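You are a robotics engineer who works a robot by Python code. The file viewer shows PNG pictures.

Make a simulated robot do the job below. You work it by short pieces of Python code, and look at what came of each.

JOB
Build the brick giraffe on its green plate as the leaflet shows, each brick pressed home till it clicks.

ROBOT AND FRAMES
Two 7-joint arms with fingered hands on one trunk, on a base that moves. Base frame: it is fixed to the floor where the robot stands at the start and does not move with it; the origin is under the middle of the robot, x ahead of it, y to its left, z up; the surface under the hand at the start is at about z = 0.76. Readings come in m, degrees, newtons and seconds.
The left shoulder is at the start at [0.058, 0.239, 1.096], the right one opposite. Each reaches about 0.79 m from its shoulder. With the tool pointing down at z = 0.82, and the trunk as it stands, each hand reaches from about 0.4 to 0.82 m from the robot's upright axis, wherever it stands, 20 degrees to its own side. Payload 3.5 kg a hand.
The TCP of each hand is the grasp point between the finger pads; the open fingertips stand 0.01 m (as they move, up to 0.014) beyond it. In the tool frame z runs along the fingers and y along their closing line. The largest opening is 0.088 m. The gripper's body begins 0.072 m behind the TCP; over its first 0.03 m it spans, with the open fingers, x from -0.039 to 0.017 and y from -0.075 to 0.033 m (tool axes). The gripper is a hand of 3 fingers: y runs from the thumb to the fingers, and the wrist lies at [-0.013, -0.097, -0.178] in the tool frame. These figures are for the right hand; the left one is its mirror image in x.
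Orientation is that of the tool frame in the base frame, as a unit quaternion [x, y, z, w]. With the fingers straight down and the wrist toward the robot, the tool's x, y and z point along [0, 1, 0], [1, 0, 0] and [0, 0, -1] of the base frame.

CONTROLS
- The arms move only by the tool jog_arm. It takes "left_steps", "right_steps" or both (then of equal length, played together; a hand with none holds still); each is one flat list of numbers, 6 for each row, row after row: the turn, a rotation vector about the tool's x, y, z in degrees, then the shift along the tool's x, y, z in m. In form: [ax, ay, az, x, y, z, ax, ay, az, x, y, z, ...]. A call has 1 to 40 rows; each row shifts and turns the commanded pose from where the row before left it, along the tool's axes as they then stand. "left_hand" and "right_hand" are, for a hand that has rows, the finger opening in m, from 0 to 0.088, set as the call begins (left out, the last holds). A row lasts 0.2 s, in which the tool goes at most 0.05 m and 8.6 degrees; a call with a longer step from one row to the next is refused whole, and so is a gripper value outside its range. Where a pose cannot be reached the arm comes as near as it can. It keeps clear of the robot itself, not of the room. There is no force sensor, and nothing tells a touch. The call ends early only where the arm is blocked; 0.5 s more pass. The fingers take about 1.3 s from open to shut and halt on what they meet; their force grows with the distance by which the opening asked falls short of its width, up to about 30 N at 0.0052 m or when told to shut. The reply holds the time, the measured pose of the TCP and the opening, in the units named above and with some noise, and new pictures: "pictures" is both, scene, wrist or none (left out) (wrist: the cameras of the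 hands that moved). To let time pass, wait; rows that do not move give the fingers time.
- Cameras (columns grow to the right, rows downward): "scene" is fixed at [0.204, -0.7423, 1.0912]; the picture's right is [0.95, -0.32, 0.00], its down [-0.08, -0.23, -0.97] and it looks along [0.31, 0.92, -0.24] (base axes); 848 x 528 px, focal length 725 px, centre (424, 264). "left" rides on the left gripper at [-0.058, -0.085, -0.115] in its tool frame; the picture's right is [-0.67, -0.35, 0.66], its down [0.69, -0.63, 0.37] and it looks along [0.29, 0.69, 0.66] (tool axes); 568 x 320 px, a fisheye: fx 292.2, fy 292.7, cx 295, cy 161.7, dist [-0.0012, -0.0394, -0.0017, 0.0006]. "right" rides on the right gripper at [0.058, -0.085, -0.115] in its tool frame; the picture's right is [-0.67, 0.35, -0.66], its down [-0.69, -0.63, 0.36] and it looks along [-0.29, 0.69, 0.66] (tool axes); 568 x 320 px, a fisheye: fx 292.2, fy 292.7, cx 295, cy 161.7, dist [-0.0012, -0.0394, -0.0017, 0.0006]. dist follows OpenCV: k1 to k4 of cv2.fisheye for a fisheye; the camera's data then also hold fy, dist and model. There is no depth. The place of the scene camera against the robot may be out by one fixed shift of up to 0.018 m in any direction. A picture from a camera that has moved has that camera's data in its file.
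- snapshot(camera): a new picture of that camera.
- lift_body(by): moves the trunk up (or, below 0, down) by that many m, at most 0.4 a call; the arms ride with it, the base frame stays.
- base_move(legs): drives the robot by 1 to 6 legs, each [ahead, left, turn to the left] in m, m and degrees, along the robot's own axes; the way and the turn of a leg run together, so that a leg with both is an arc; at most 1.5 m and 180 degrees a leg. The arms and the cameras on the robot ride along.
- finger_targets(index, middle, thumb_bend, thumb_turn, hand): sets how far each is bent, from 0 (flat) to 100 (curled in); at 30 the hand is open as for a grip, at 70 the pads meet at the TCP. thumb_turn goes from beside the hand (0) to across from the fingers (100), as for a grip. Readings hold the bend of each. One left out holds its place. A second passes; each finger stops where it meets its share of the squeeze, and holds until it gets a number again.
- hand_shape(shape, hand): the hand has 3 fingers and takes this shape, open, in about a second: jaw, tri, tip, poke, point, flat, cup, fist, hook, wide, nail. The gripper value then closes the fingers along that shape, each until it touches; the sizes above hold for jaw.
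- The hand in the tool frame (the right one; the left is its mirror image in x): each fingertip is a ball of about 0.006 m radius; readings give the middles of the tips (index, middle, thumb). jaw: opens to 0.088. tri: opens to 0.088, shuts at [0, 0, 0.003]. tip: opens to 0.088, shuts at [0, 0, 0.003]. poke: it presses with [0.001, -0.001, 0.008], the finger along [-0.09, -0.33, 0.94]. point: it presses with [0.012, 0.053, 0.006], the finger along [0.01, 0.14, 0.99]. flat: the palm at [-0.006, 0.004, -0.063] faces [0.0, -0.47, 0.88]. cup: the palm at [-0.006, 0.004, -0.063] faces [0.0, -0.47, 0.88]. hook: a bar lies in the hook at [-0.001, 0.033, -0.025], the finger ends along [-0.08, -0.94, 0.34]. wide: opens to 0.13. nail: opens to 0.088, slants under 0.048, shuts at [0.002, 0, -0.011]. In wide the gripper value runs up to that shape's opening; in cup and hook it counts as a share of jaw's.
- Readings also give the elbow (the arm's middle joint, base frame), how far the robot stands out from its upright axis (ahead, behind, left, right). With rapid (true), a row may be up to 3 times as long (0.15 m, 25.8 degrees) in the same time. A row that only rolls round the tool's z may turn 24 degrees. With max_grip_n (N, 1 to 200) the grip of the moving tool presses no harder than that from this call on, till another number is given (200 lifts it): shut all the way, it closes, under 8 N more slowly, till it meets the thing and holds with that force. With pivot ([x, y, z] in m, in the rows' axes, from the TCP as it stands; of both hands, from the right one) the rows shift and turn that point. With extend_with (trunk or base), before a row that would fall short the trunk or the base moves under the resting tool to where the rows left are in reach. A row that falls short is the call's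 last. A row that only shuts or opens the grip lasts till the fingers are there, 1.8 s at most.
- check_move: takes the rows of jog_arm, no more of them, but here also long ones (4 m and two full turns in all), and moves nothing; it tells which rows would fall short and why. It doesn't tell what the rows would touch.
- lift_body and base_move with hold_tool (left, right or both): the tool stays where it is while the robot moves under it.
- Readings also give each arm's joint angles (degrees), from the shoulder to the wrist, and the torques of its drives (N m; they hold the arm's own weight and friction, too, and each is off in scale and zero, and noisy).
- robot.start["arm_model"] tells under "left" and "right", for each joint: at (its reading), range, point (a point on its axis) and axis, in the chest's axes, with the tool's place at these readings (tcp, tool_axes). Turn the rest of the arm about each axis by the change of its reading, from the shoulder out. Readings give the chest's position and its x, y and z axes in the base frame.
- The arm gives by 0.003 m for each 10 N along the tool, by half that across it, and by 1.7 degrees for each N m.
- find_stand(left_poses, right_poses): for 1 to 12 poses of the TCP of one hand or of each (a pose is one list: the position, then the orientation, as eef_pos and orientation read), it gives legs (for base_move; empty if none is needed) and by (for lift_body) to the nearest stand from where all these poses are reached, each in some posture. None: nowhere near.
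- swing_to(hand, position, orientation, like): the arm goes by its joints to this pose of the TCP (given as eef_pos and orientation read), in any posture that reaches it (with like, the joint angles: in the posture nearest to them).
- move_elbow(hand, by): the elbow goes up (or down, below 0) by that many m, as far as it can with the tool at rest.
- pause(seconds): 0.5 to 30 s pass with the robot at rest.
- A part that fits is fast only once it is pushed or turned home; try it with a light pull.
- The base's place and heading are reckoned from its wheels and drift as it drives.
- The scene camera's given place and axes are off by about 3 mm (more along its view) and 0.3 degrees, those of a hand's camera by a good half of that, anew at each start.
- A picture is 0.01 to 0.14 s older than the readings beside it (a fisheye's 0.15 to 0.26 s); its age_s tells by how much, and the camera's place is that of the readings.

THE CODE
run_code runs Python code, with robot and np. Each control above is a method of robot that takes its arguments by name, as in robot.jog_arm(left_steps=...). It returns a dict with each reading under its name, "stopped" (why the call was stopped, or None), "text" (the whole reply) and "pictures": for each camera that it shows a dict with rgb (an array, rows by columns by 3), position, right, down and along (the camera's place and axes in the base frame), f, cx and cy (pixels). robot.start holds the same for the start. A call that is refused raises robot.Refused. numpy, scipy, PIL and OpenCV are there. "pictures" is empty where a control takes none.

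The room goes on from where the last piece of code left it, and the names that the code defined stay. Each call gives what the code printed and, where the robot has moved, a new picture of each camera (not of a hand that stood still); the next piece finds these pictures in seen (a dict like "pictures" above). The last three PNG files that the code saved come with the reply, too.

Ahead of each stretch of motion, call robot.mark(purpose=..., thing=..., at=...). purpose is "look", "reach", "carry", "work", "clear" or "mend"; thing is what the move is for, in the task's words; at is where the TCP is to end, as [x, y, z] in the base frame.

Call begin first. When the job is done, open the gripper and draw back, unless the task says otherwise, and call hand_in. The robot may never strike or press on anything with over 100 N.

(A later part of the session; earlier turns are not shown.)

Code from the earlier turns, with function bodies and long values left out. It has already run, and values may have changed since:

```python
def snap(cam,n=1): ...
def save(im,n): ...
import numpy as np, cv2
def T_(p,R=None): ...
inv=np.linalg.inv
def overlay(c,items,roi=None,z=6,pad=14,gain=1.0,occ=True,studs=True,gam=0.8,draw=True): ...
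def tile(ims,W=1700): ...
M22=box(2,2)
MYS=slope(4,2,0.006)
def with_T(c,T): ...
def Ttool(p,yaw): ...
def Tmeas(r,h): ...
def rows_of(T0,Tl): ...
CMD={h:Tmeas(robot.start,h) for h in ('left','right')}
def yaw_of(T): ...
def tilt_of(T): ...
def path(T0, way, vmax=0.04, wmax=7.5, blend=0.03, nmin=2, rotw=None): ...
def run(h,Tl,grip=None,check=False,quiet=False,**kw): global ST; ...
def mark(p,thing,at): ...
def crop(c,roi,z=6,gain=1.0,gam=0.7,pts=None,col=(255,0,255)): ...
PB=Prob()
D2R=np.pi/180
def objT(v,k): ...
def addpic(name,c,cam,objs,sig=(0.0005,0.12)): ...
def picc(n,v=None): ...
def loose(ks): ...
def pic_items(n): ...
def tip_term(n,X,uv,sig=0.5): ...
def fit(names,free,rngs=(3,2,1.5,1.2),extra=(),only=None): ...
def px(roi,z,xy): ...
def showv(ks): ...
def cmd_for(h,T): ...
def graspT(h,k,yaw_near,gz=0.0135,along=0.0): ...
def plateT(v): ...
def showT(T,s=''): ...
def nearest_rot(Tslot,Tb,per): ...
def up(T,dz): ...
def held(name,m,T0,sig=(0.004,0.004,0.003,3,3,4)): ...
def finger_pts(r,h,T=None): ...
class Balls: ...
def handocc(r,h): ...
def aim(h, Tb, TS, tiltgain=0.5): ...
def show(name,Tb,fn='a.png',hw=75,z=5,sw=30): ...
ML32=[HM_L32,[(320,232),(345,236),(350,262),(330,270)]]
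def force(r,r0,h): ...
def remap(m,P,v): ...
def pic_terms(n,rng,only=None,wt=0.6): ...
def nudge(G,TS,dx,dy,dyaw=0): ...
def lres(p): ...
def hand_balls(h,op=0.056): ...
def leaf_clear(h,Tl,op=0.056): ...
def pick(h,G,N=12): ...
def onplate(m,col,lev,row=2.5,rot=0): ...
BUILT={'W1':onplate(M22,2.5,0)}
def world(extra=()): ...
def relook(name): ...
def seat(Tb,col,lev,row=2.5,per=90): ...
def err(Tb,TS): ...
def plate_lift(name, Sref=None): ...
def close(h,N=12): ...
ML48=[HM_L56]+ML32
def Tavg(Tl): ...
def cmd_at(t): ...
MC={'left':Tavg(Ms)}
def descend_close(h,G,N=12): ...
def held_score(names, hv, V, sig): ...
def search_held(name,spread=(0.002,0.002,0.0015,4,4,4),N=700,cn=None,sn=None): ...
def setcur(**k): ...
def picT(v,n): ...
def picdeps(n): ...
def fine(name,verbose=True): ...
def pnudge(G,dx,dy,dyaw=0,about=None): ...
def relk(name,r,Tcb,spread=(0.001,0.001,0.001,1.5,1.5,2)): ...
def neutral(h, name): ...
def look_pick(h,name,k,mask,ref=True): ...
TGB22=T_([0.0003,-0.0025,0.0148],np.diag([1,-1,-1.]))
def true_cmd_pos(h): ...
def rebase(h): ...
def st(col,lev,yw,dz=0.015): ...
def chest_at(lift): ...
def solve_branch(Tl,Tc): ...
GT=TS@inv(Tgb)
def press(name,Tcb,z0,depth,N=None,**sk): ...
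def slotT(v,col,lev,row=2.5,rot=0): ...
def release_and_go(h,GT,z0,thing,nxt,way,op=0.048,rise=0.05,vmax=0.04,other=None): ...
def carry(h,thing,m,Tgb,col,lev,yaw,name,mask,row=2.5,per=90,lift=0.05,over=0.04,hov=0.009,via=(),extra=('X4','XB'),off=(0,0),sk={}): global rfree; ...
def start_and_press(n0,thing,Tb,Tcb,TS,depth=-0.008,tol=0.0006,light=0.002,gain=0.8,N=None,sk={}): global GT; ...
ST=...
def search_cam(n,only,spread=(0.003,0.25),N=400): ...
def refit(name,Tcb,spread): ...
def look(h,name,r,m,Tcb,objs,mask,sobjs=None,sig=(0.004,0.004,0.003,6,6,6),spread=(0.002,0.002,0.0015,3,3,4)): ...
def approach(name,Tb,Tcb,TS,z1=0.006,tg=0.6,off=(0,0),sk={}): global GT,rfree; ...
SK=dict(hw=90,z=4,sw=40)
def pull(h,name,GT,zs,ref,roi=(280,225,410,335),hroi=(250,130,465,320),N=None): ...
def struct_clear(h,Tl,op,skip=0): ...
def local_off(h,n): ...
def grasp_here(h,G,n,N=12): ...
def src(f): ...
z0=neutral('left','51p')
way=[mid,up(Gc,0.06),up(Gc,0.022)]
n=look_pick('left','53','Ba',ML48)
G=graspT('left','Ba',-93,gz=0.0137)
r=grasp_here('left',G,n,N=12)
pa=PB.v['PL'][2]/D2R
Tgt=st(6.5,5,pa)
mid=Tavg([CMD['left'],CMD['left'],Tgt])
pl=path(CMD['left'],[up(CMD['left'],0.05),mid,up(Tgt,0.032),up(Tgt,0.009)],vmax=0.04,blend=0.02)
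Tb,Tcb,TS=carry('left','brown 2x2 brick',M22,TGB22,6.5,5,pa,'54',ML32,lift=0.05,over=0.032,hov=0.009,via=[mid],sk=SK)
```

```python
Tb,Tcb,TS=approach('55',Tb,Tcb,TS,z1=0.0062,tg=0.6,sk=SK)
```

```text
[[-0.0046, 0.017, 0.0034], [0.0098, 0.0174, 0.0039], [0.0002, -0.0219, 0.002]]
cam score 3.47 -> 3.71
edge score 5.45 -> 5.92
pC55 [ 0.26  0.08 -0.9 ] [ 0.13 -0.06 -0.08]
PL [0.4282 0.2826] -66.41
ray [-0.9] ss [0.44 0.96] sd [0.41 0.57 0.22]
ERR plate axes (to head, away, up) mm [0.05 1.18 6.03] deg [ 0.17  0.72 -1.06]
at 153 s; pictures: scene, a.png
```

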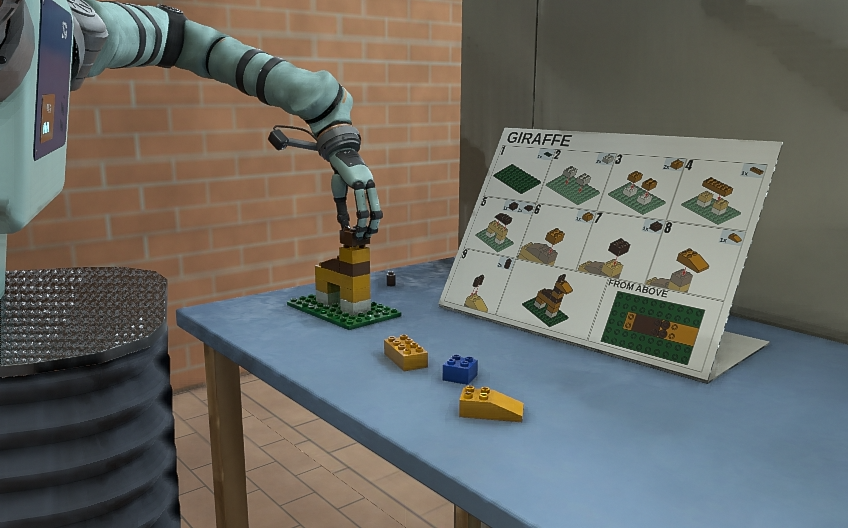

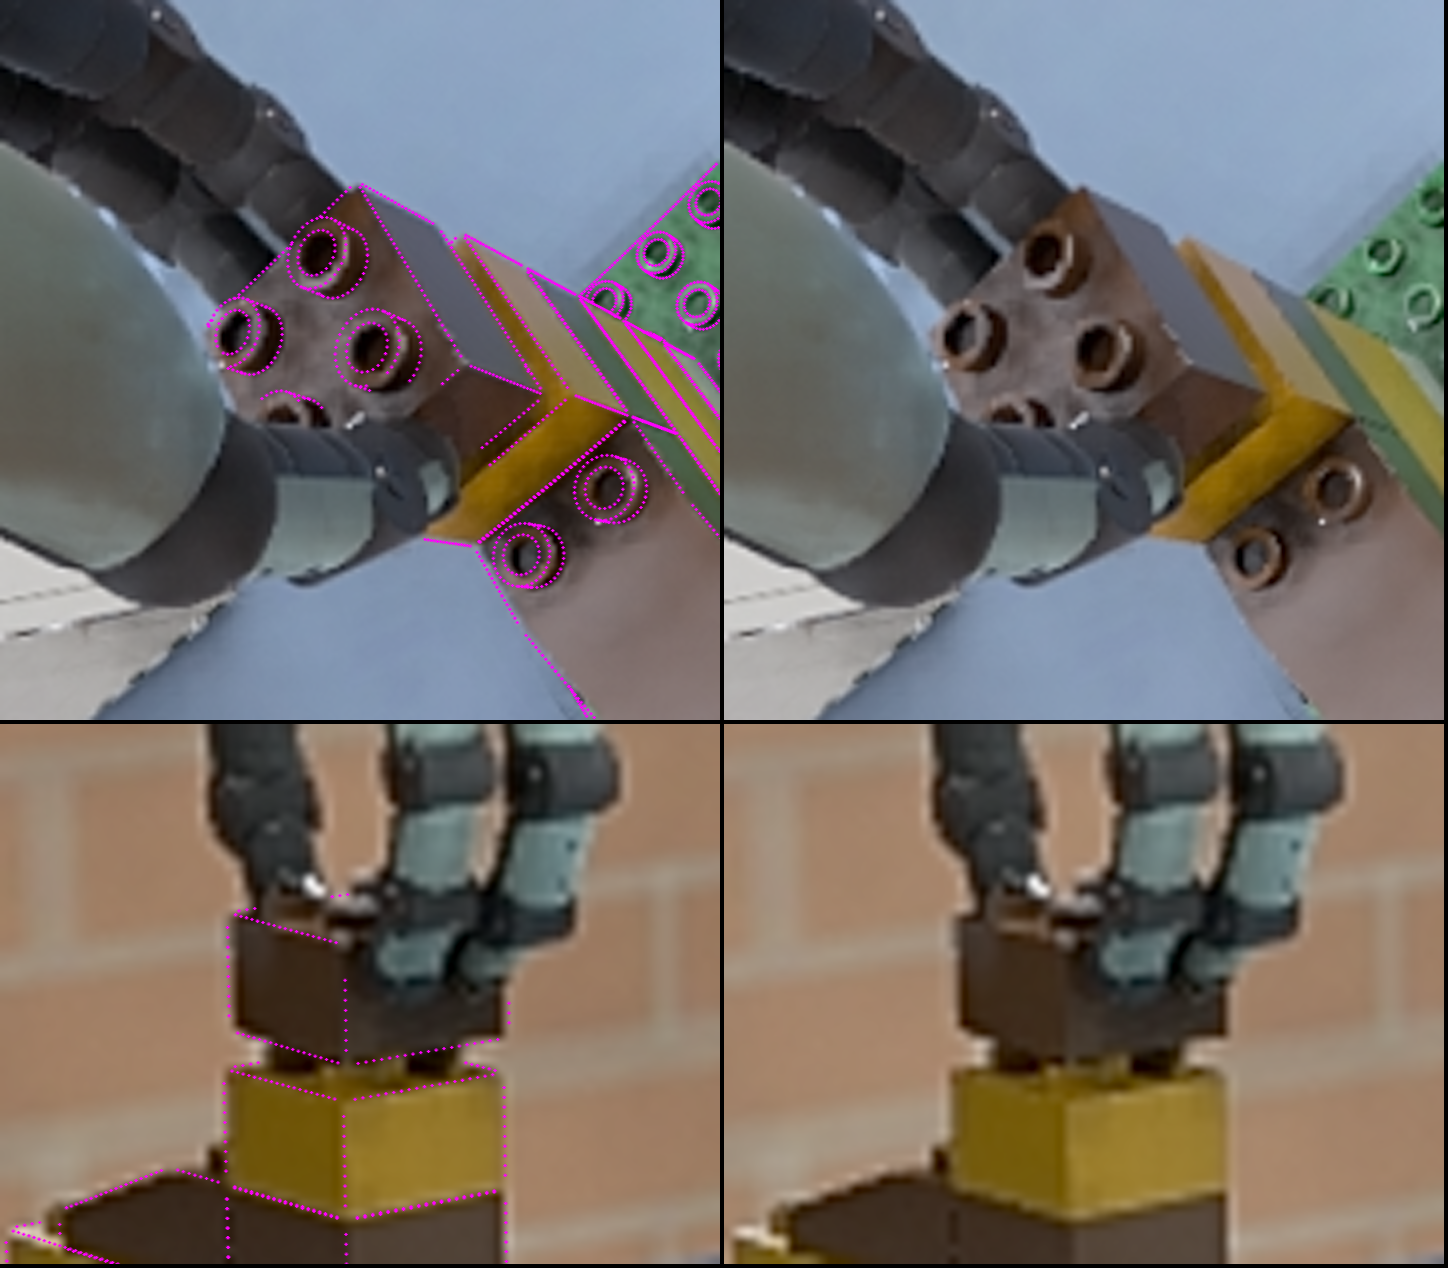

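```python
Tb,Tcb,TS,ok=start_and_press(56,'brown 2x2 brick',Tb,Tcb,TS,depth=-0.009,tol=0.0006,light=0.0015,gain=0.9,sk=SK); print(ok)
```

```text
force [0.7204 0.5431 3.1157]
cam score 3.04 -> 3.71
edge score 5.65 -> 5.86
pC56 [ 0.25  0.8  -0.37] [ 0.09 -0.06 -0.03]
PL [0.4289 0.2823] -66.56
ray [-0.56] ss [0.33 0.87] sd [0.41 0.56 0.22]
ERR plate axes (to head, away, up) mm [-0.02  0.26  3.65] deg [ 0.94 -0.64  0.39]
left t=155.6 stopped=None pos=[0.4398 0.2491 0.8786] yaw=-67.15 tilt=[ 0.18 -0.9 ] meas-cmd=[-1.4 -0.7  9.5]mm grip=0.0268
   q [65.7, 86.8, -73.7, 114.7, 121.4, -41.9, -27.8] elbow [0.201, 0.5088, 1.1594] tq [3.58, 4.96, 0.7, 0.29, -0.38, -0.64, -0.14]
force [-1.4063  2.7283 16.7595] [[-0.0046, 0.017, 0.0034], [0.0101, 0.0166, 0.0033], [0.0002, -0.0219, 0.002]]
cam score 3.48 -> 3.79
edge score 4.64 -> 6.4
pC56p [ 0.74  0.47 -0.73] [ 0.12 -0.01  0.02]
PL [0.4289 0.2821] -66.52
ray [-0.62] ss [0.35 0.96] sd [0.4  0.55 0.2 ]
ERR plate axes (to head, away, up) mm [0.17 0.21 0.06] deg [ 0.58 -0.19  0.21]
True
at 156 s; pictures: scene, left, a.png
```

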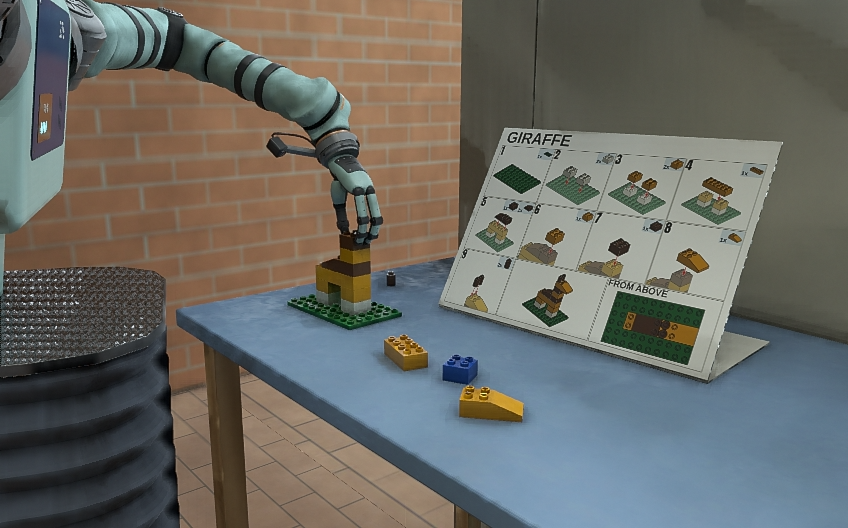

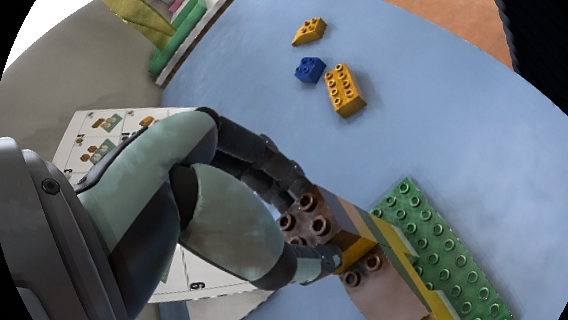

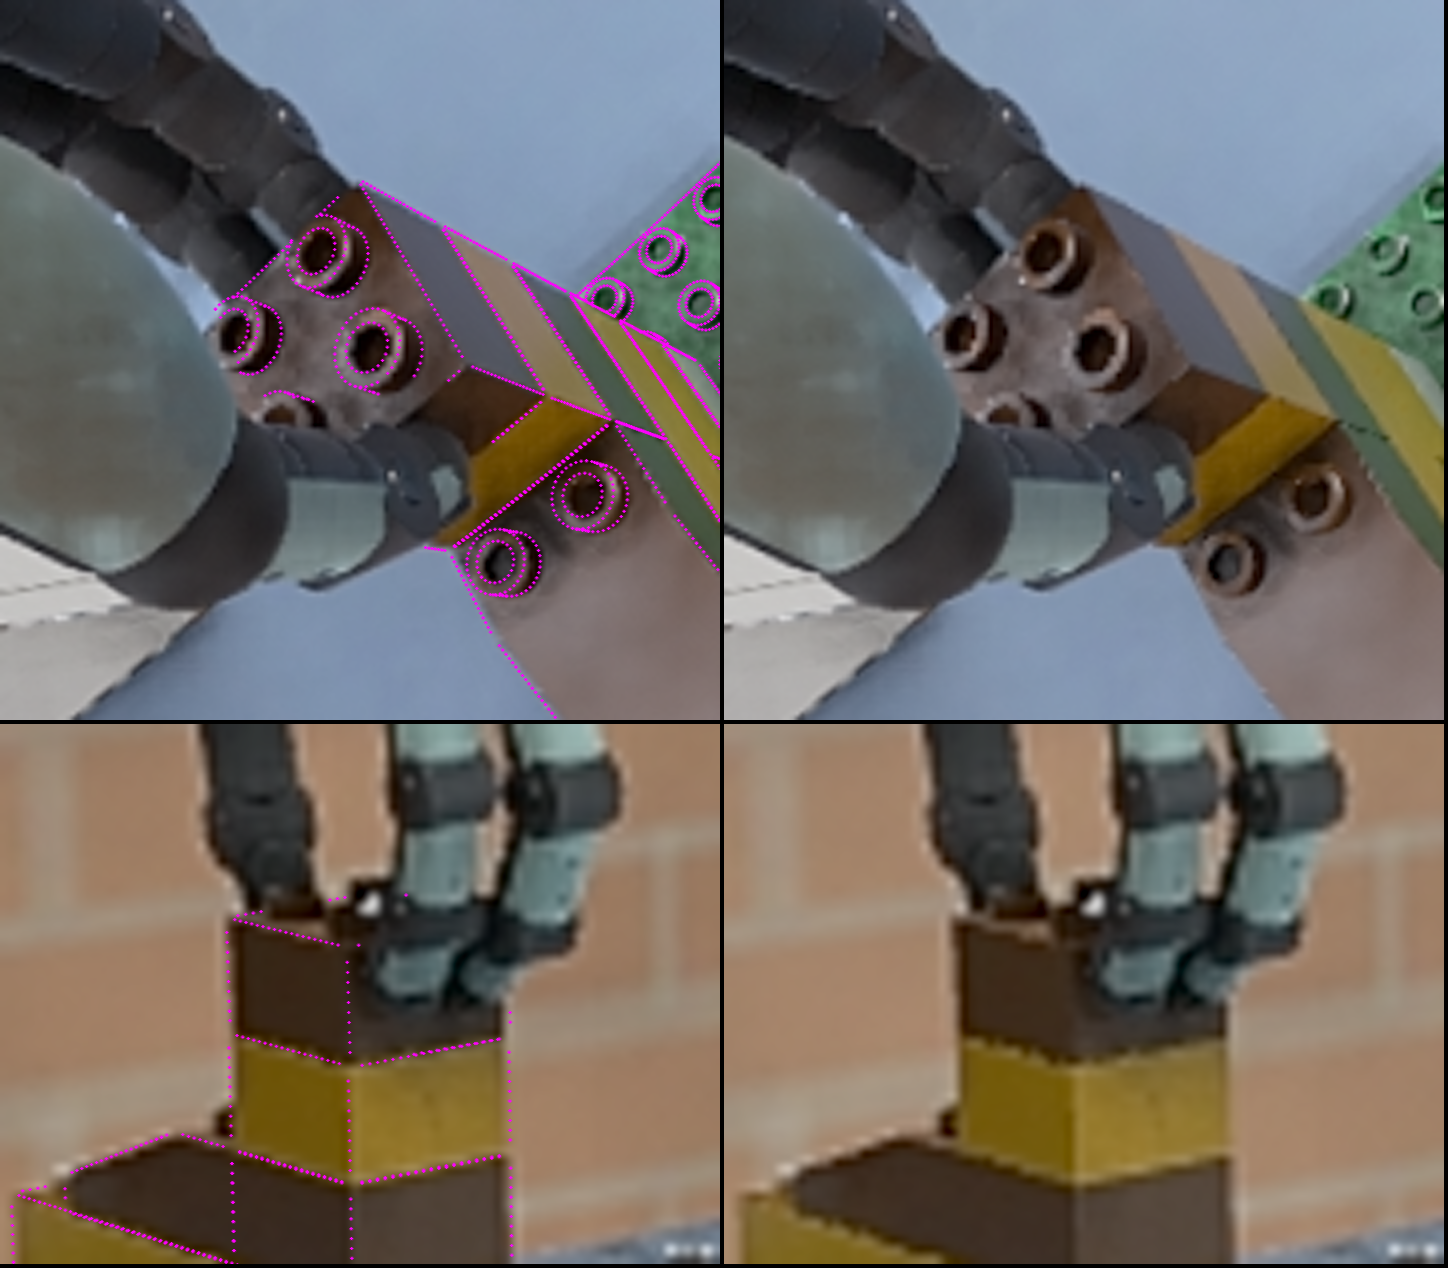

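```python
z0=neutral('left','56p'); print(z0)
mark('work','brown 2x2 brick (light pull)',up(GT,z0+0.004))
pull('left','57',GT,[z0-0.002,z0+0.002,z0+0.004,z0+0.004],'56p',roi=(280,205,410,335))
```

```text
-0.0026499636771012414
force [ 0.3787  0.5326 -0.0409]
plate head end moved right, up (mm): 0.9 1.3
plate tail end moved right, up (mm): 0.9 0.2
leg moved right, up (mm): 0.5 1.4
at 157 s; pictures: scene, left, a.png
```

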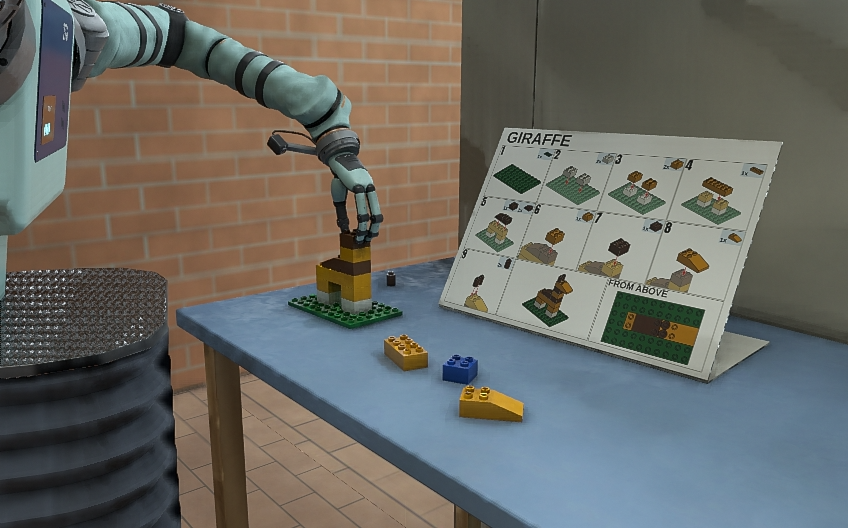

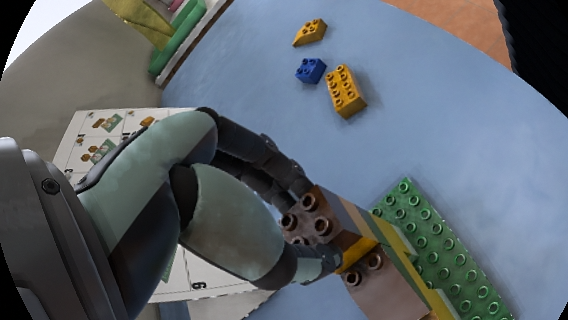

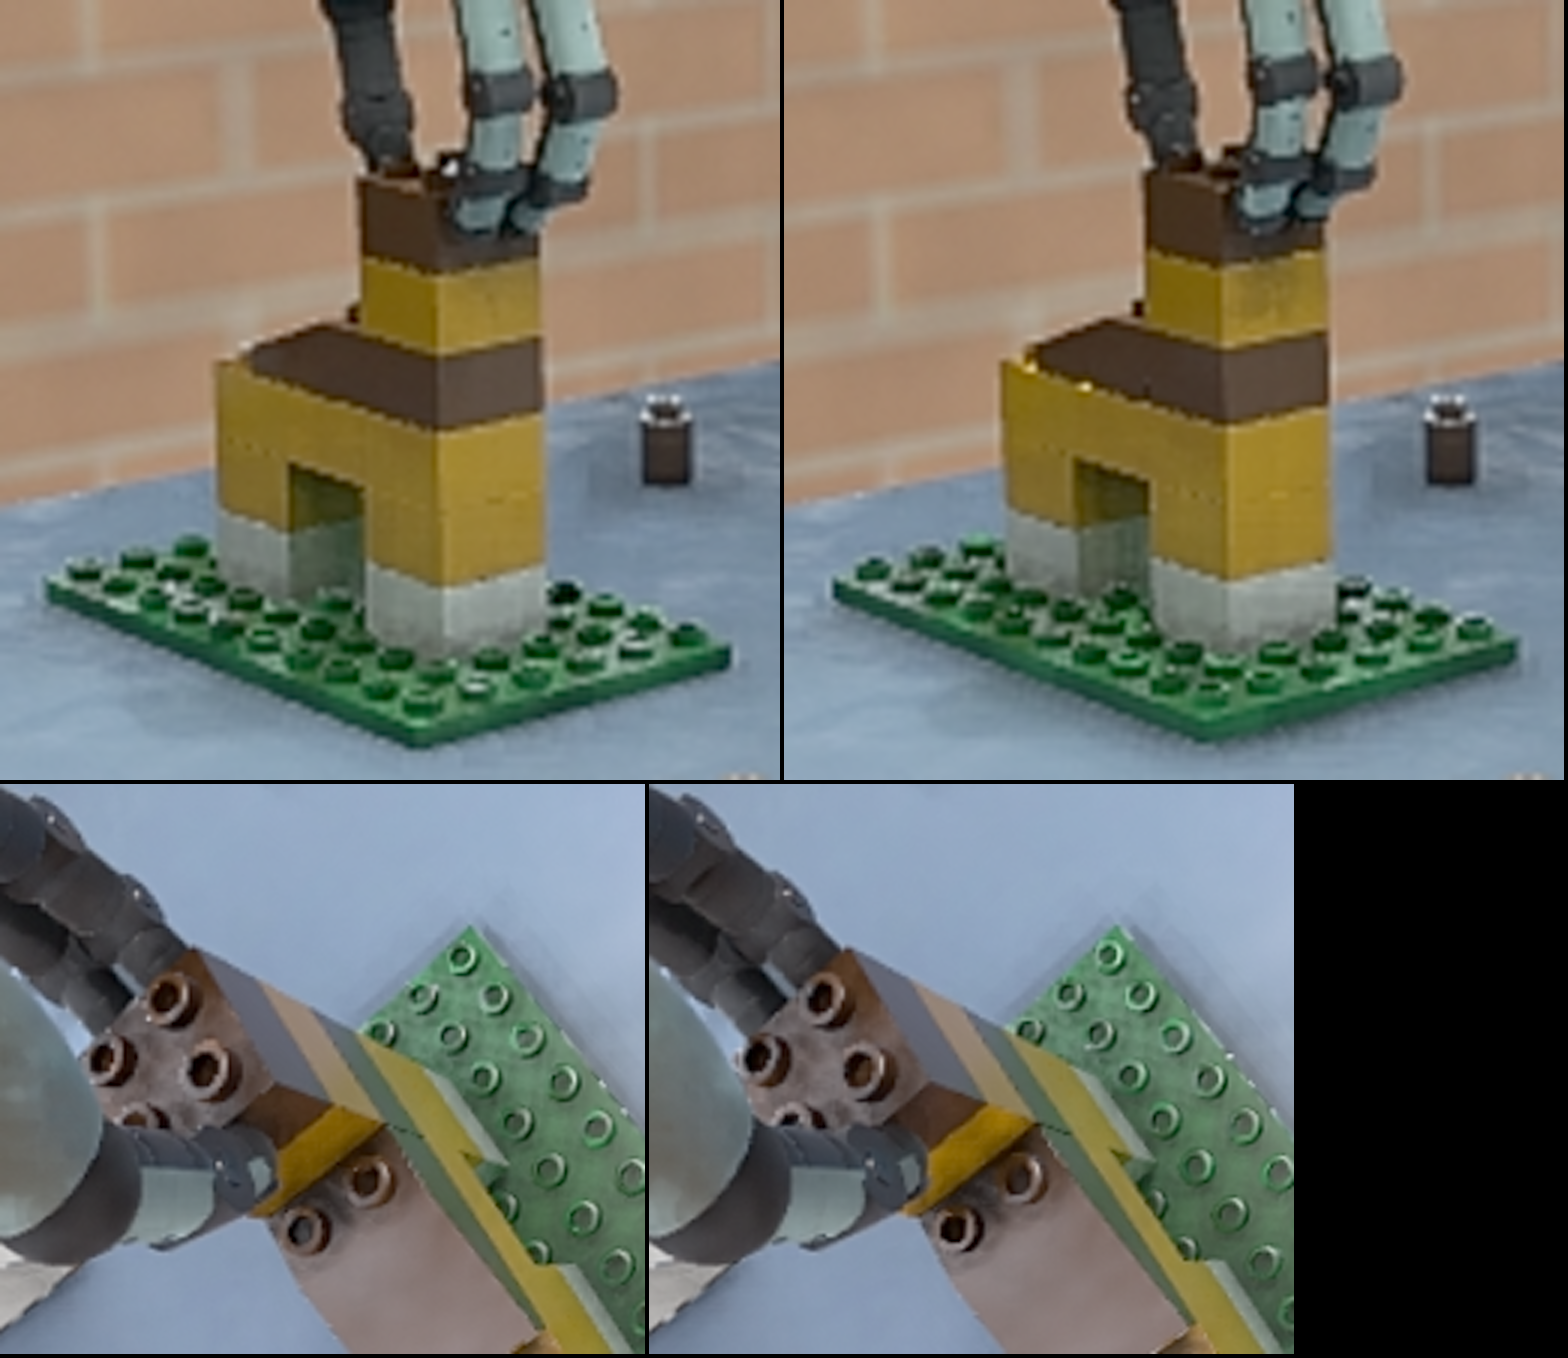

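```python
BUILT['Ba']=onplate(M22,6.5,5)
pa=PB.v['PL'][2]/D2R; print(pa,PB.v['YS'],PB.v['Ra'],PB.v['Rb'])
Gy=graspT('left','YS',-119,gz=0.0137,along=-0.016); print(yaw_of(Gy),Gy[:3,3])
def stR(col,lev,row,yw,dz=0.015): return Ttool(slotT(PB.v,col,lev,row)[:3,3]+[0,0,dz],yw)
PL_={'YSg':Gy,'YSg+':up(Gy,0.06),'YSp':st(6.5,6,pa-90),'YSp+':st(6.5,6,pa-90,0.06),
     'Ra':Ttool([0.5384,0.4001,0.777],-66),'Ra-40':Ttool([0.5384,0.4001,0.777],-40),'Rb':Ttool([0.4376,0.4361,0.777],-66),'Rb-40':Ttool([0.4376,0.4361,0.777],-40),'H':stR(6,7,2,pa),'H+':stR(6,7,2,pa,0.06)}
print(list(PL_))
for lf in (0.04,0.06,0.08,0.10,0.12,0.14,0.16):
    m,j=solve_branch(list(PL_.values()),chest_at(lf)); print(lf,[(round(float(a)),int(b)) for a,b in zip(m,j)])
print(ST['chest position'],ST['trunk travel left (down, up)'], chest_at(0.04)[:3,3])
S,_=snap('scene',8)
save(tile([crop(S,(640,225,750,300),10,gam=0.9),crop(S,(445,245,725,385),5,gam=0.9)],1500),'a.png')
```

```text
-66.5472681775844 [ 0.4973 -0.1115 -0.5079] [0.5384 0.4001 7.8279] [0.4376 0.4361 2.8058]
-119.10305474656303 [ 0.4825 -0.1032  0.7778]
['YSg', 'YSg+', 'YSp', 'YSp+', 'Ra', 'Ra-40', 'Rb', 'Rb-40', 'H', 'H+']
0.04 [(26, 2), (31, 2), (3, 5), (-3, 5), (54, 4), (69, 2), (47, 5), (53, 4), (29, 4), (28, 4)]
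0.06 [(19, 2), (27, 2), (5, 5), (-2, 5), (45, 4), (65, 4), (50, 5), (58, 4), (32, 4), (30, 4)]
0.08 [(-2, 4), (21, 2), (8, 5), (1, 5), (33, 4), (57, 4), (53, 5), (63, 4), (36, 4), (33, 4)]
0.1 [(-4, 2), (-2, 4), (11, 5), (4, 5), (-1, 4), (48, 4), (56, 5), (68, 5), (40, 4), (37, 4)]
0.12 [(-5, 2), (-3, 2), (14, 5), (7, 5), (-3, 4), (36, 4), (48, 4), (66, 4), (44, 4), (41, 4)]
0.14 [(-6, 2), (-4, 2), (18, 5), (10, 5), (-4, 4), (22, 4), (41, 4), (60, 4), (47, 4), (43, 4)]
0.16 [(-7, 2), (-5, 2), (21, 5), (13, 5), (-5, 4), (-1, 4), (32, 4), (55, 4), (49, 4), (44, 4)]
[0.0186, -0.0006, 1.1369] [-0.215, 0.24] [0.015  0.0015 1.1382]
at 157 s; pictures: a.png
```

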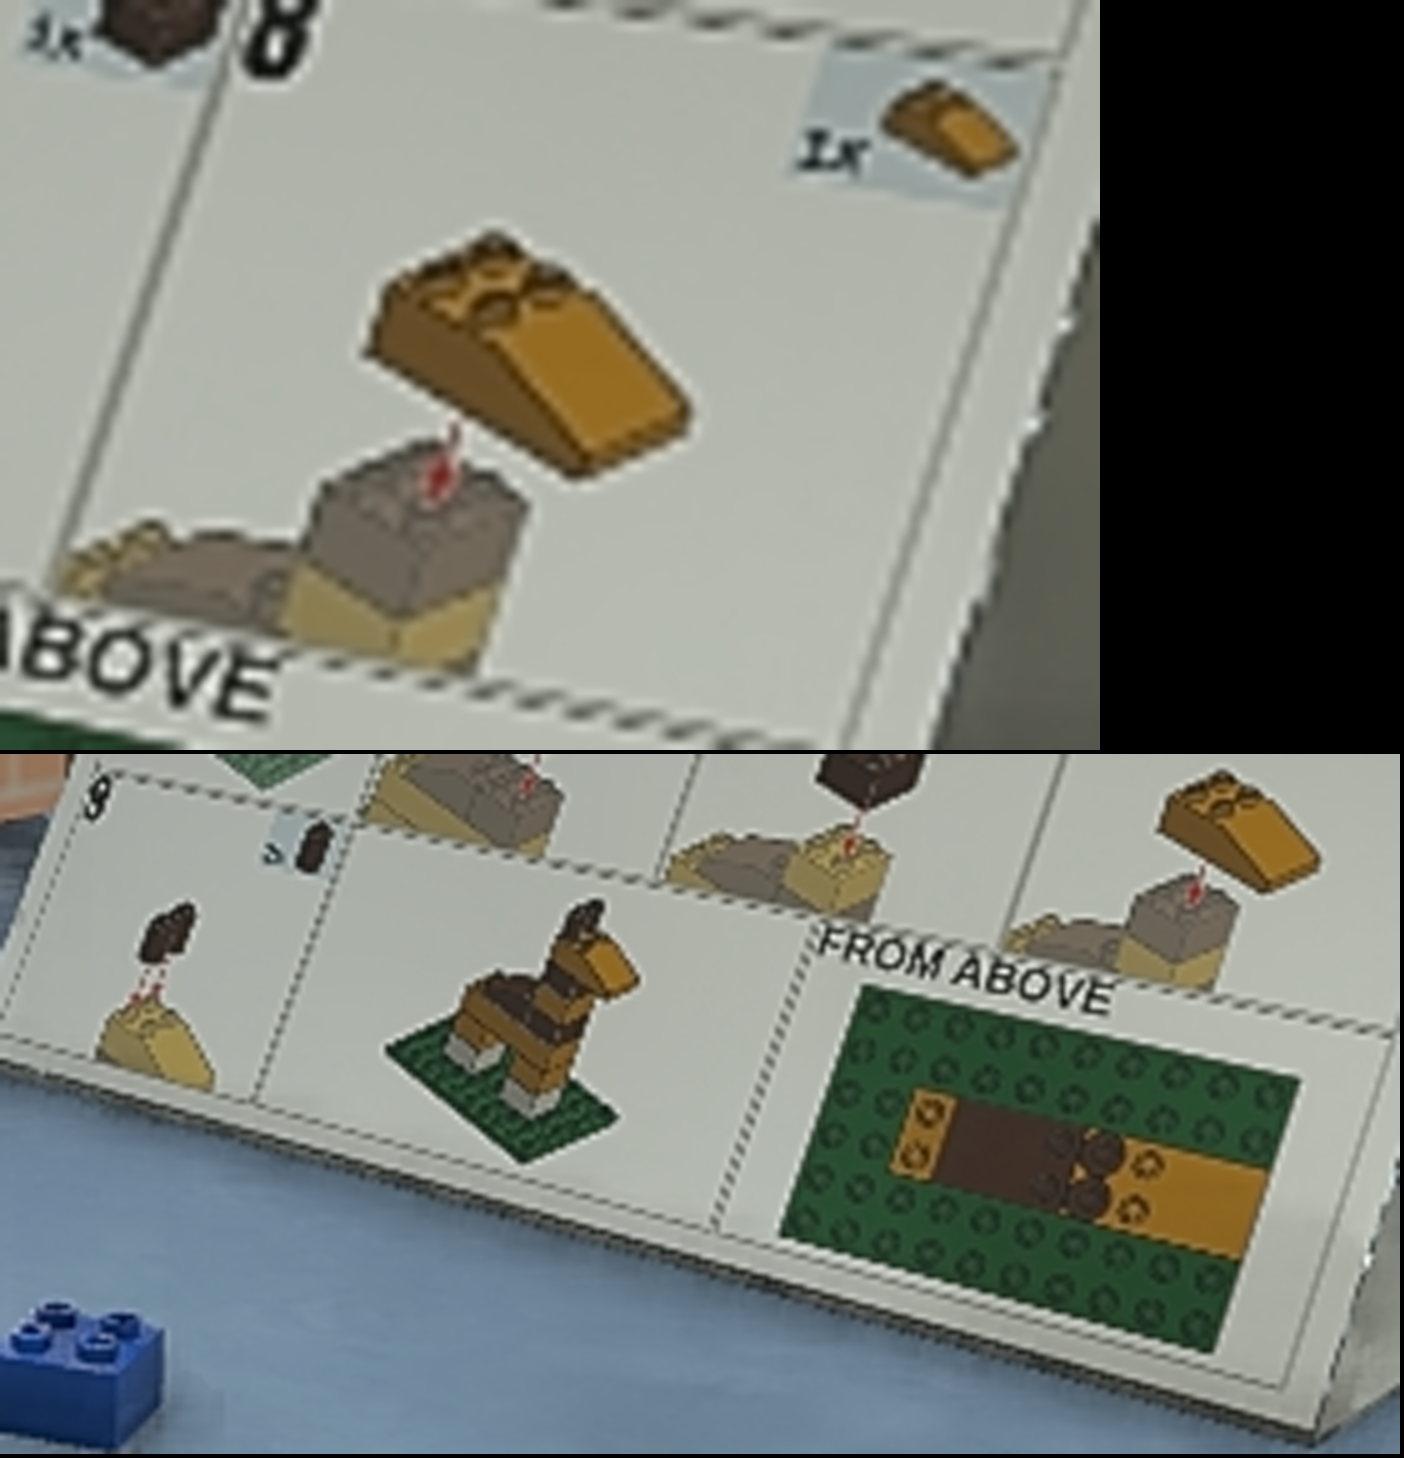

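```python
Gc=cmd_for('left',Gy); A=up(GT,0.046)
mid=Tavg([A,up(Gc,0.10)]); mid[2,3]=0.905
way=[mid,up(Gc,0.06),up(Gc,0.022)]
pl=path(up(GT,z0+0.001),[A]+way,blend=0.02,vmax=0.04)
print(len(pl),leaf_clear('left',pl,0.048),[float(struct_clear('left',[T],0.048)) for T in pl])
ck=robot.check_move(left_steps=rows_of(CMD['left'],pl+[Gc]))['text'][:200]; print(ck)
assert 'every row is in reach' in ck
r=release_and_go('left',GT,z0+0.001,'brown 2x2 brick','yellow slope brick (head)',way,op=0.048,rise=0.046)
n=look_pick('left','58','YS',ML48)
```

```text
15 0.147 [0.005, 0.0102, 0.0247, 0.0228, 0.039, 0.0707, 0.1045, 0.131, 0.1378, 0.1525, 0.1739, 0.2003, 0.2104, 0.2073, 0.2063]
every row is in reach
left fingertips at the last pose, as now bent (base frame): [[0.472, -0.117, 0.775], [0.485, -0.124, 0.775], [0.496, -0.085, 0.776]]
leaflet clearance 0.144
left t=162.0 stopped=None pos=[ 0.4845 -0.1047  0.8006] yaw=-119.07 tilt=[-0.03 -0.11] meas-cmd=[ 1.8 -1.8  2.6]mm grip=0.0481
   q [80.9, 11.1, -74.0, 50.8, 132.7, -75.9, -54.3] elbow [0.3574, 0.1884, 1.0459] tq [14.6, 3.47, 4.76, 1.56, 0.25, 0.25, 0.04]
PL [0.4289 0.2833] -66.68
shift [-2.5  2.5]
YS [ 0.498  -0.1121] -28.74
pC58 [ 0.77 -0.77 -0.86] [ 0.02  0.02 -0.01]
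true-cmd mm [ 3.1 -1.3 -0.4]
brick in tool [14.47  1.04 36.54] [179.96  -0.8    0.16]
at 162 s; pictures: scene, left, a.png
```

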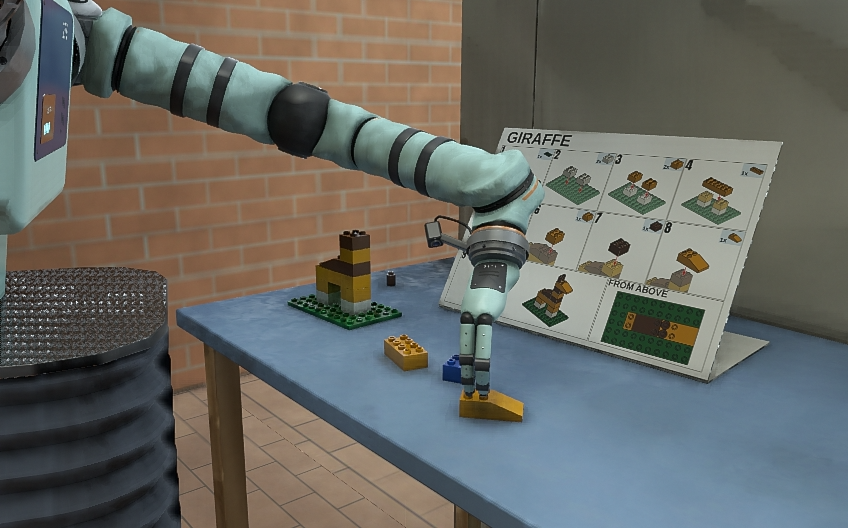

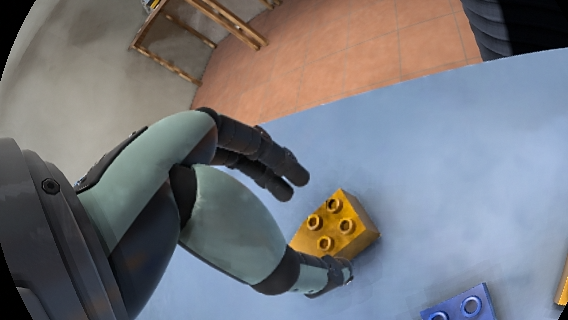

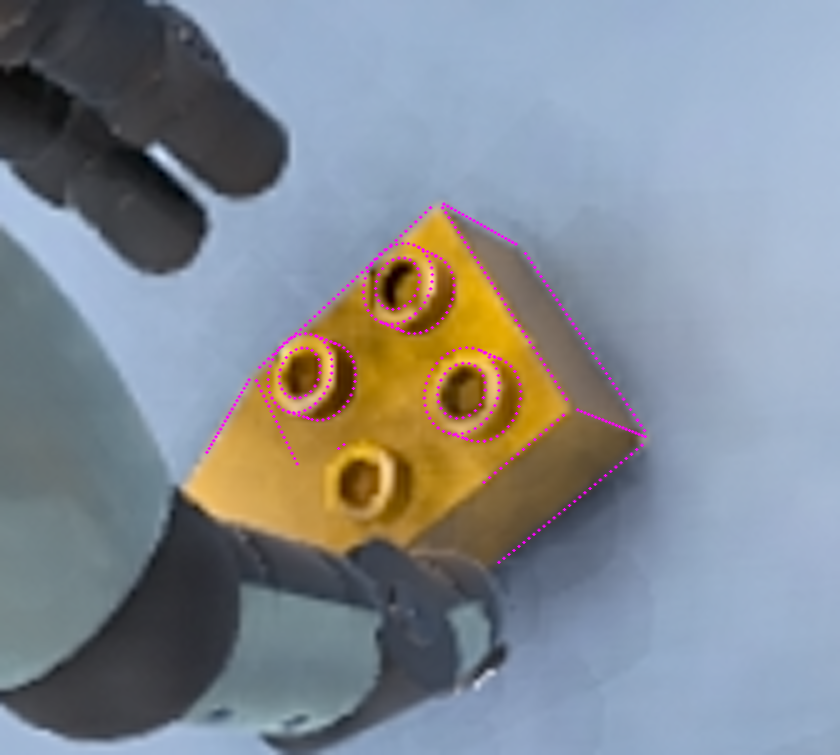

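```python
G=graspT('left','YS',-119,gz=0.0137,along=-0.016); mark('reach','yellow slope brick (head)',G)
r=grasp_here('left',G,n,N=12)
TGBY=T_([-0.0007,-0.002,0])@inv(G)@objT(PB.v,'YS'); showT(TGBY,'TGBY'); showT(TGB22)
C,_=snap('left',4); S,_=snap('scene',2)
cT=with_T(C,CMD['left']@MC['left'])
save(tile([overlay(cT,[(MYS,CMD['left']@TGBY)],roi=(230,140,420,310),z=4),crop(S,(440,350,540,430),8)],1600),'a.png')
```

```text
left t=164.9 stopped=None pos=[ 0.4819 -0.105   0.7787] yaw=-118.38 tilt=[-0.03 -0.11] meas-cmd=[ 2.  -2.3  2. ]mm grip=0.026
   q [78.8, 9.4, -73.9, 48.0, 131.2, -74.6, -56.5] elbow [0.355, 0.1821, 1.0356] tq [14.11, 2.64, 4.64, 1.6, 0.34, 0.15, 0.03]
[[-0.0041, 0.0175, 0.0043], [0.0085, 0.0193, 0.0033], [-0.0011, -0.0209, 0.0024]]
TGBY [16.3 -2.  16.7] [180.  -0.   0.]
 [ 0.3 -2.5 14.8] [180.   0.   0.]
at 165 s; pictures: scene, left, a.png
```

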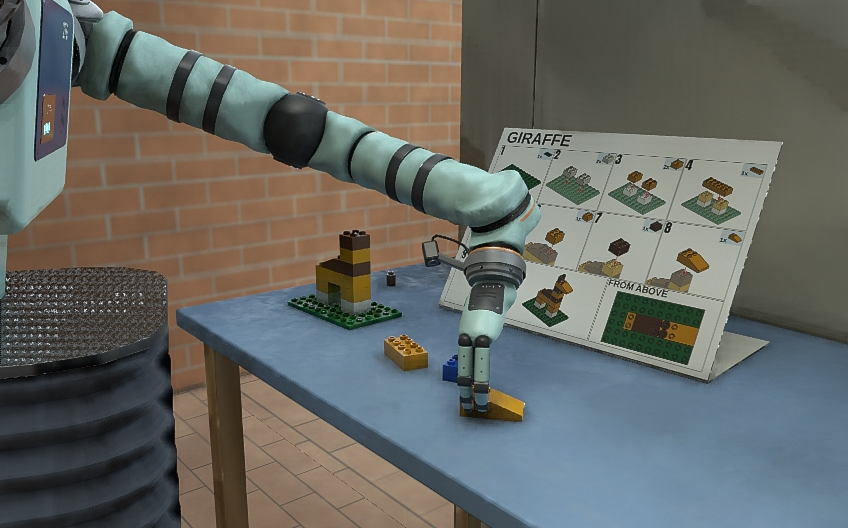

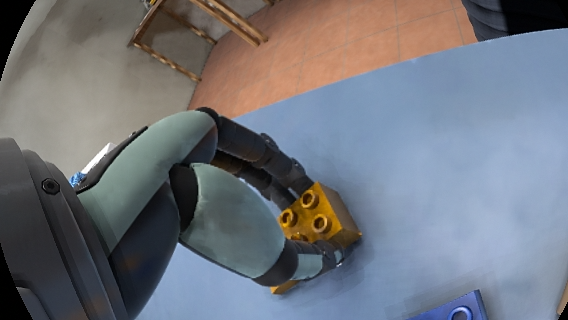

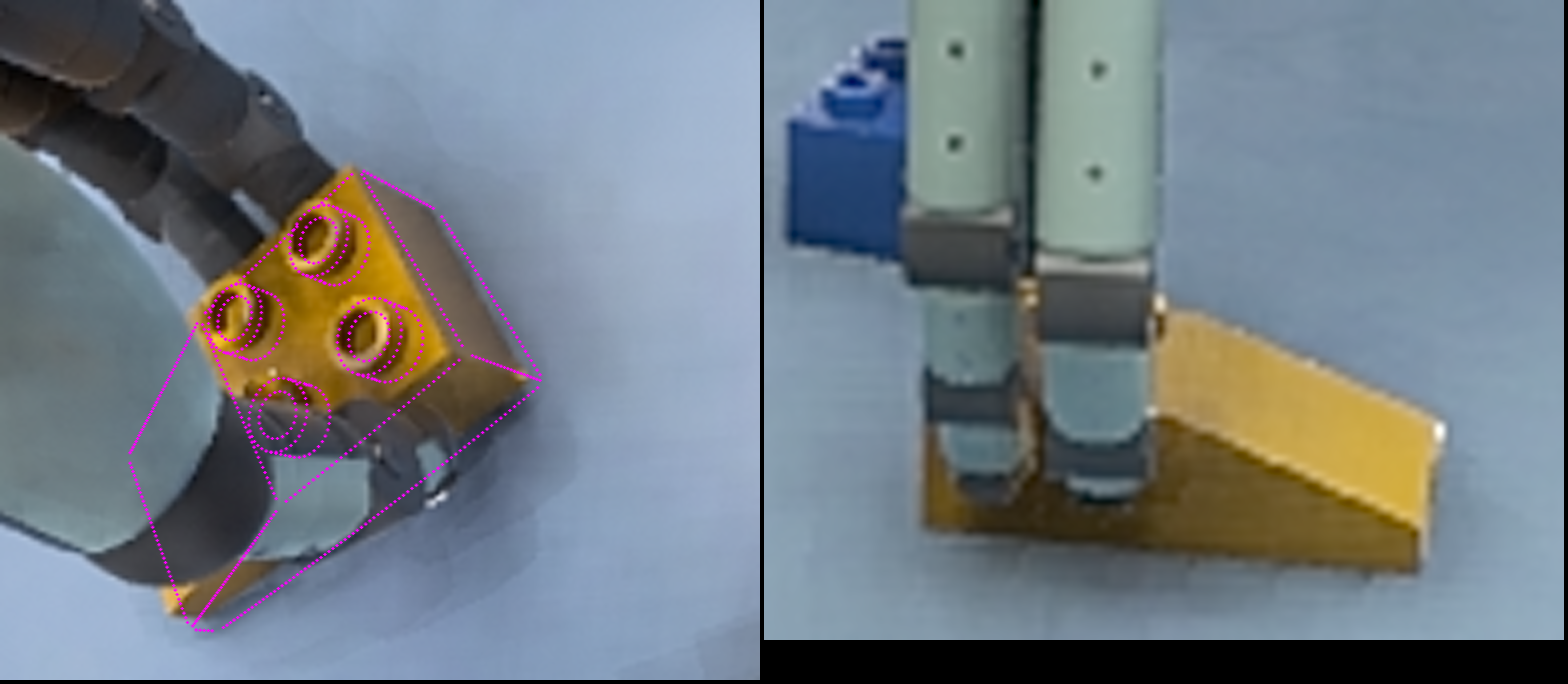

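```python
TGBY[2,3]=0.0146
pa=PB.v['PL'][2]/D2R
Mid=Ttool([0.462,0.14,0.842],-142)
print(solve_branch([Mid],chest_at(0.04)),[solve_branch([up(Mid,d)],chest_at(0.04+d)) for d in (0.02,0.04,0.06,0.08)])
pl=path(CMD['left'],[up(CMD['left'],0.055),Mid],vmax=0.04,blend=0.02)
print(len(pl),leaf_clear('left',pl,0.032),[float(struct_clear('left',[T],0.032)) for T in pl],[round(T[2,3],3) for T in pl],[round(T[1,3],3) for T in pl])
print(robot.check_move(left_steps=rows_of(CMD['left'],pl))['text'][:200])
```

```text
(array([20.6456]), array([5])) [(array([20.6696]), array([5])), (array([20.7555]), array([5])), (array([20.939]), array([5])), (array([21.275]), array([5]))]
11 0.12 [0.2055, 0.208, 0.2079, 0.1805, 0.1489, 0.1204, 0.0951, 0.0739, 0.0628, 0.0604, 0.0604] [np.float64(0.783), np.float64(0.802), np.float64(0.827), np.float64(0.833), np.float64(0.835), np.float64(0.836), np.float64(0.838), np.float64(0.84), np.float64(0.841), np.float64(0.842), np.float64(0.842)] [np.float64(-0.103), np.float64(-0.103), np.float64(-0.097), np.float64(-0.065), np.float64(-0.027), np.float64(0.01), np.float64(0.047), np.float64(0.084), np.float64(0.115), np.float64(0.134), np.float64(0.14)]
every row is in reach
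left fingertips at the last pose, as now bent (base frame): [[0.445, 0.131, 0.841], [0.453, 0.12, 0.842], [0.479, 0.151, 0.843]]
at 165 s; pictures: scene
```

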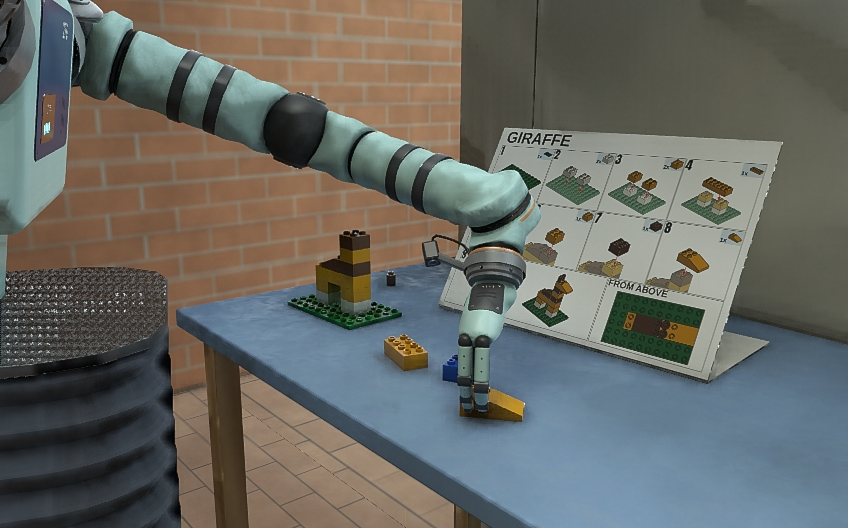

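```python
mark('carry','yellow slope brick (head)',st(6.5,6,pa-90))
r=run('left',pl)
r=robot.lift_body(by=0.08); ST=r; print(r['stopped'],r['text'][:300]); print(r['left_eef_pos'],r['left_orientation'],r['left_joint angles'],r['chest position'],r['right_eef_pos'])
Tm=Tmeas(r,'left'); print(yaw_of(Tm),tilt_of(Tm))
rebase('left'); rebase('right'); print(CMD['left'])
```

```text
left t=167.5 stopped=None pos=[0.4623 0.1378 0.8467] yaw=-141.70 tilt=[-0.05 -0.1 ] meas-cmd=[ 0.3 -2.2  4.7]mm grip=0.0243
   q [75.6, 48.3, -72.8, 81.1, 149.3, -99.8, -68.8] elbow [0.3365, 0.382, 1.0862] tq [13.87, 5.19, 5.86, 0.73, 0.39, 0.01, 0.09]
None clock: 169.0
left_eef_pos: [0.4631, 0.1385, 0.9229]
left_orientation: [0.9, -0.436, 0.001, 0.0]
left_grip_width: 0.0243
left_shape: jaw
left_bend: [59.0, 59.0, 57.0, 100.0]
left_fingertips: [[-0.0051, 0.0169, 0.0035], [0.0087, 0.0175, 0.0031], [-0.001, -0.0212, 0.0029]]
left_joint angles: [65.2, 39.
[0.4631, 0.1385, 0.9229] [0.9, -0.436, 0.001, 0.0] [65.2, 39.4, -60.1, 70.7, 145.6, -113.4, -64.0] [-0.0062, -0.0007, 1.2206] [0.4498, -0.3794, 1.24]
-141.6951754841248 [ 0.1031 -0.05  ]
left cmd [0.4627 0.1379 0.9245] meas [0.4631, 0.1385, 0.9229]
right cmd [ 0.4492 -0.3801  1.2422] meas [0.4498, -0.3794, 1.24]
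[[ 0.6157 -0.788   0.      0.4627]
 [-0.788  -0.6157  0.      0.1379]
 [ 0.      0.     -1.      0.9223]
 [ 0.      0.      0.      1.    ]]
at 169 s; pictures: scene, right, left
```

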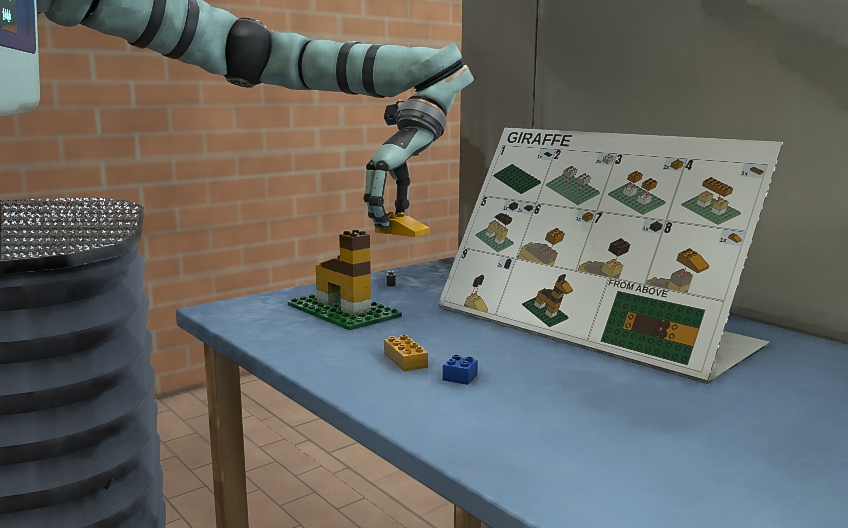

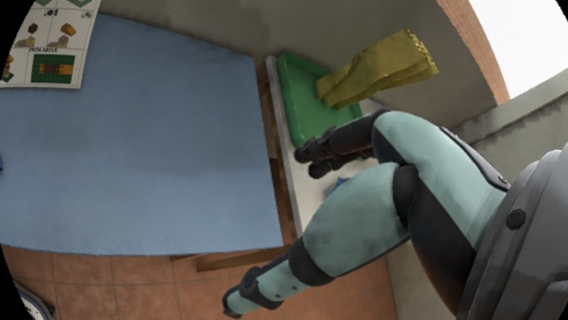

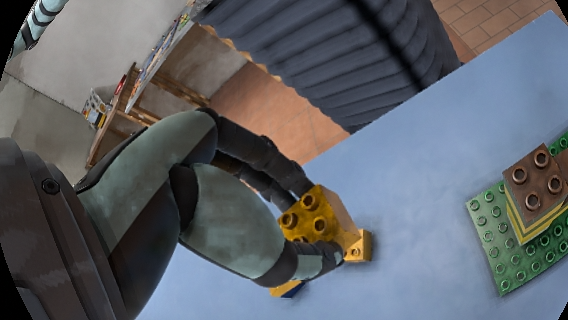

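```python
Tb,Tcb,TS=carry('left','yellow slope brick (head)',MYS,TGBY,7.5,6,pa-90,'59',ML32,per=180,lift=0.0005,over=0.023,hov=0.0095,via=[],extra=(),sk=dict(hw=100,z=4,sw=45))
showT(inv(plateT(PB.v))@TS,'seat in plate')
```

```text
leaflet clearance 0.13
left t=170.6 stopped=None pos=[0.4382 0.2551 0.9072] yaw=-156.33 tilt=[-0.03  0.16] meas-cmd=[-1.3  1.4  1.9]mm grip=0.0243
   q [60.0, 50.8, -60.4, 74.1, 151.4, -127.2, -77.2] elbow [0.2791, 0.4097, 1.1409] tq [12.6, 6.63, 5.35, 1.35, 0.22, 0.13, 0.04]
[[-0.0051, 0.0169, 0.0035], [0.0087, 0.0175, 0.0031], [-0.001, -0.0212, 0.0029]]
cam score 2.31 -> 4.45
edge score 5.39 -> 6.78
pC59 [-0.08 -3.77 -0.59] [ 0.03 -0.09  0.12]
PL [0.4291 0.2829] -66.86
ray [0.13] ss [0.74 0.79] sd [0.73 0.68 0.15]
ERR plate axes (to head, away, up) mm [-1.2  -0.26 10.2 ] deg [ 1.25 -0.85 -0.93]
seat in plate [ 47.61   0.   120.12] [ 0.  0. -0.]
at 171 s; pictures: scene, left, a.png
```

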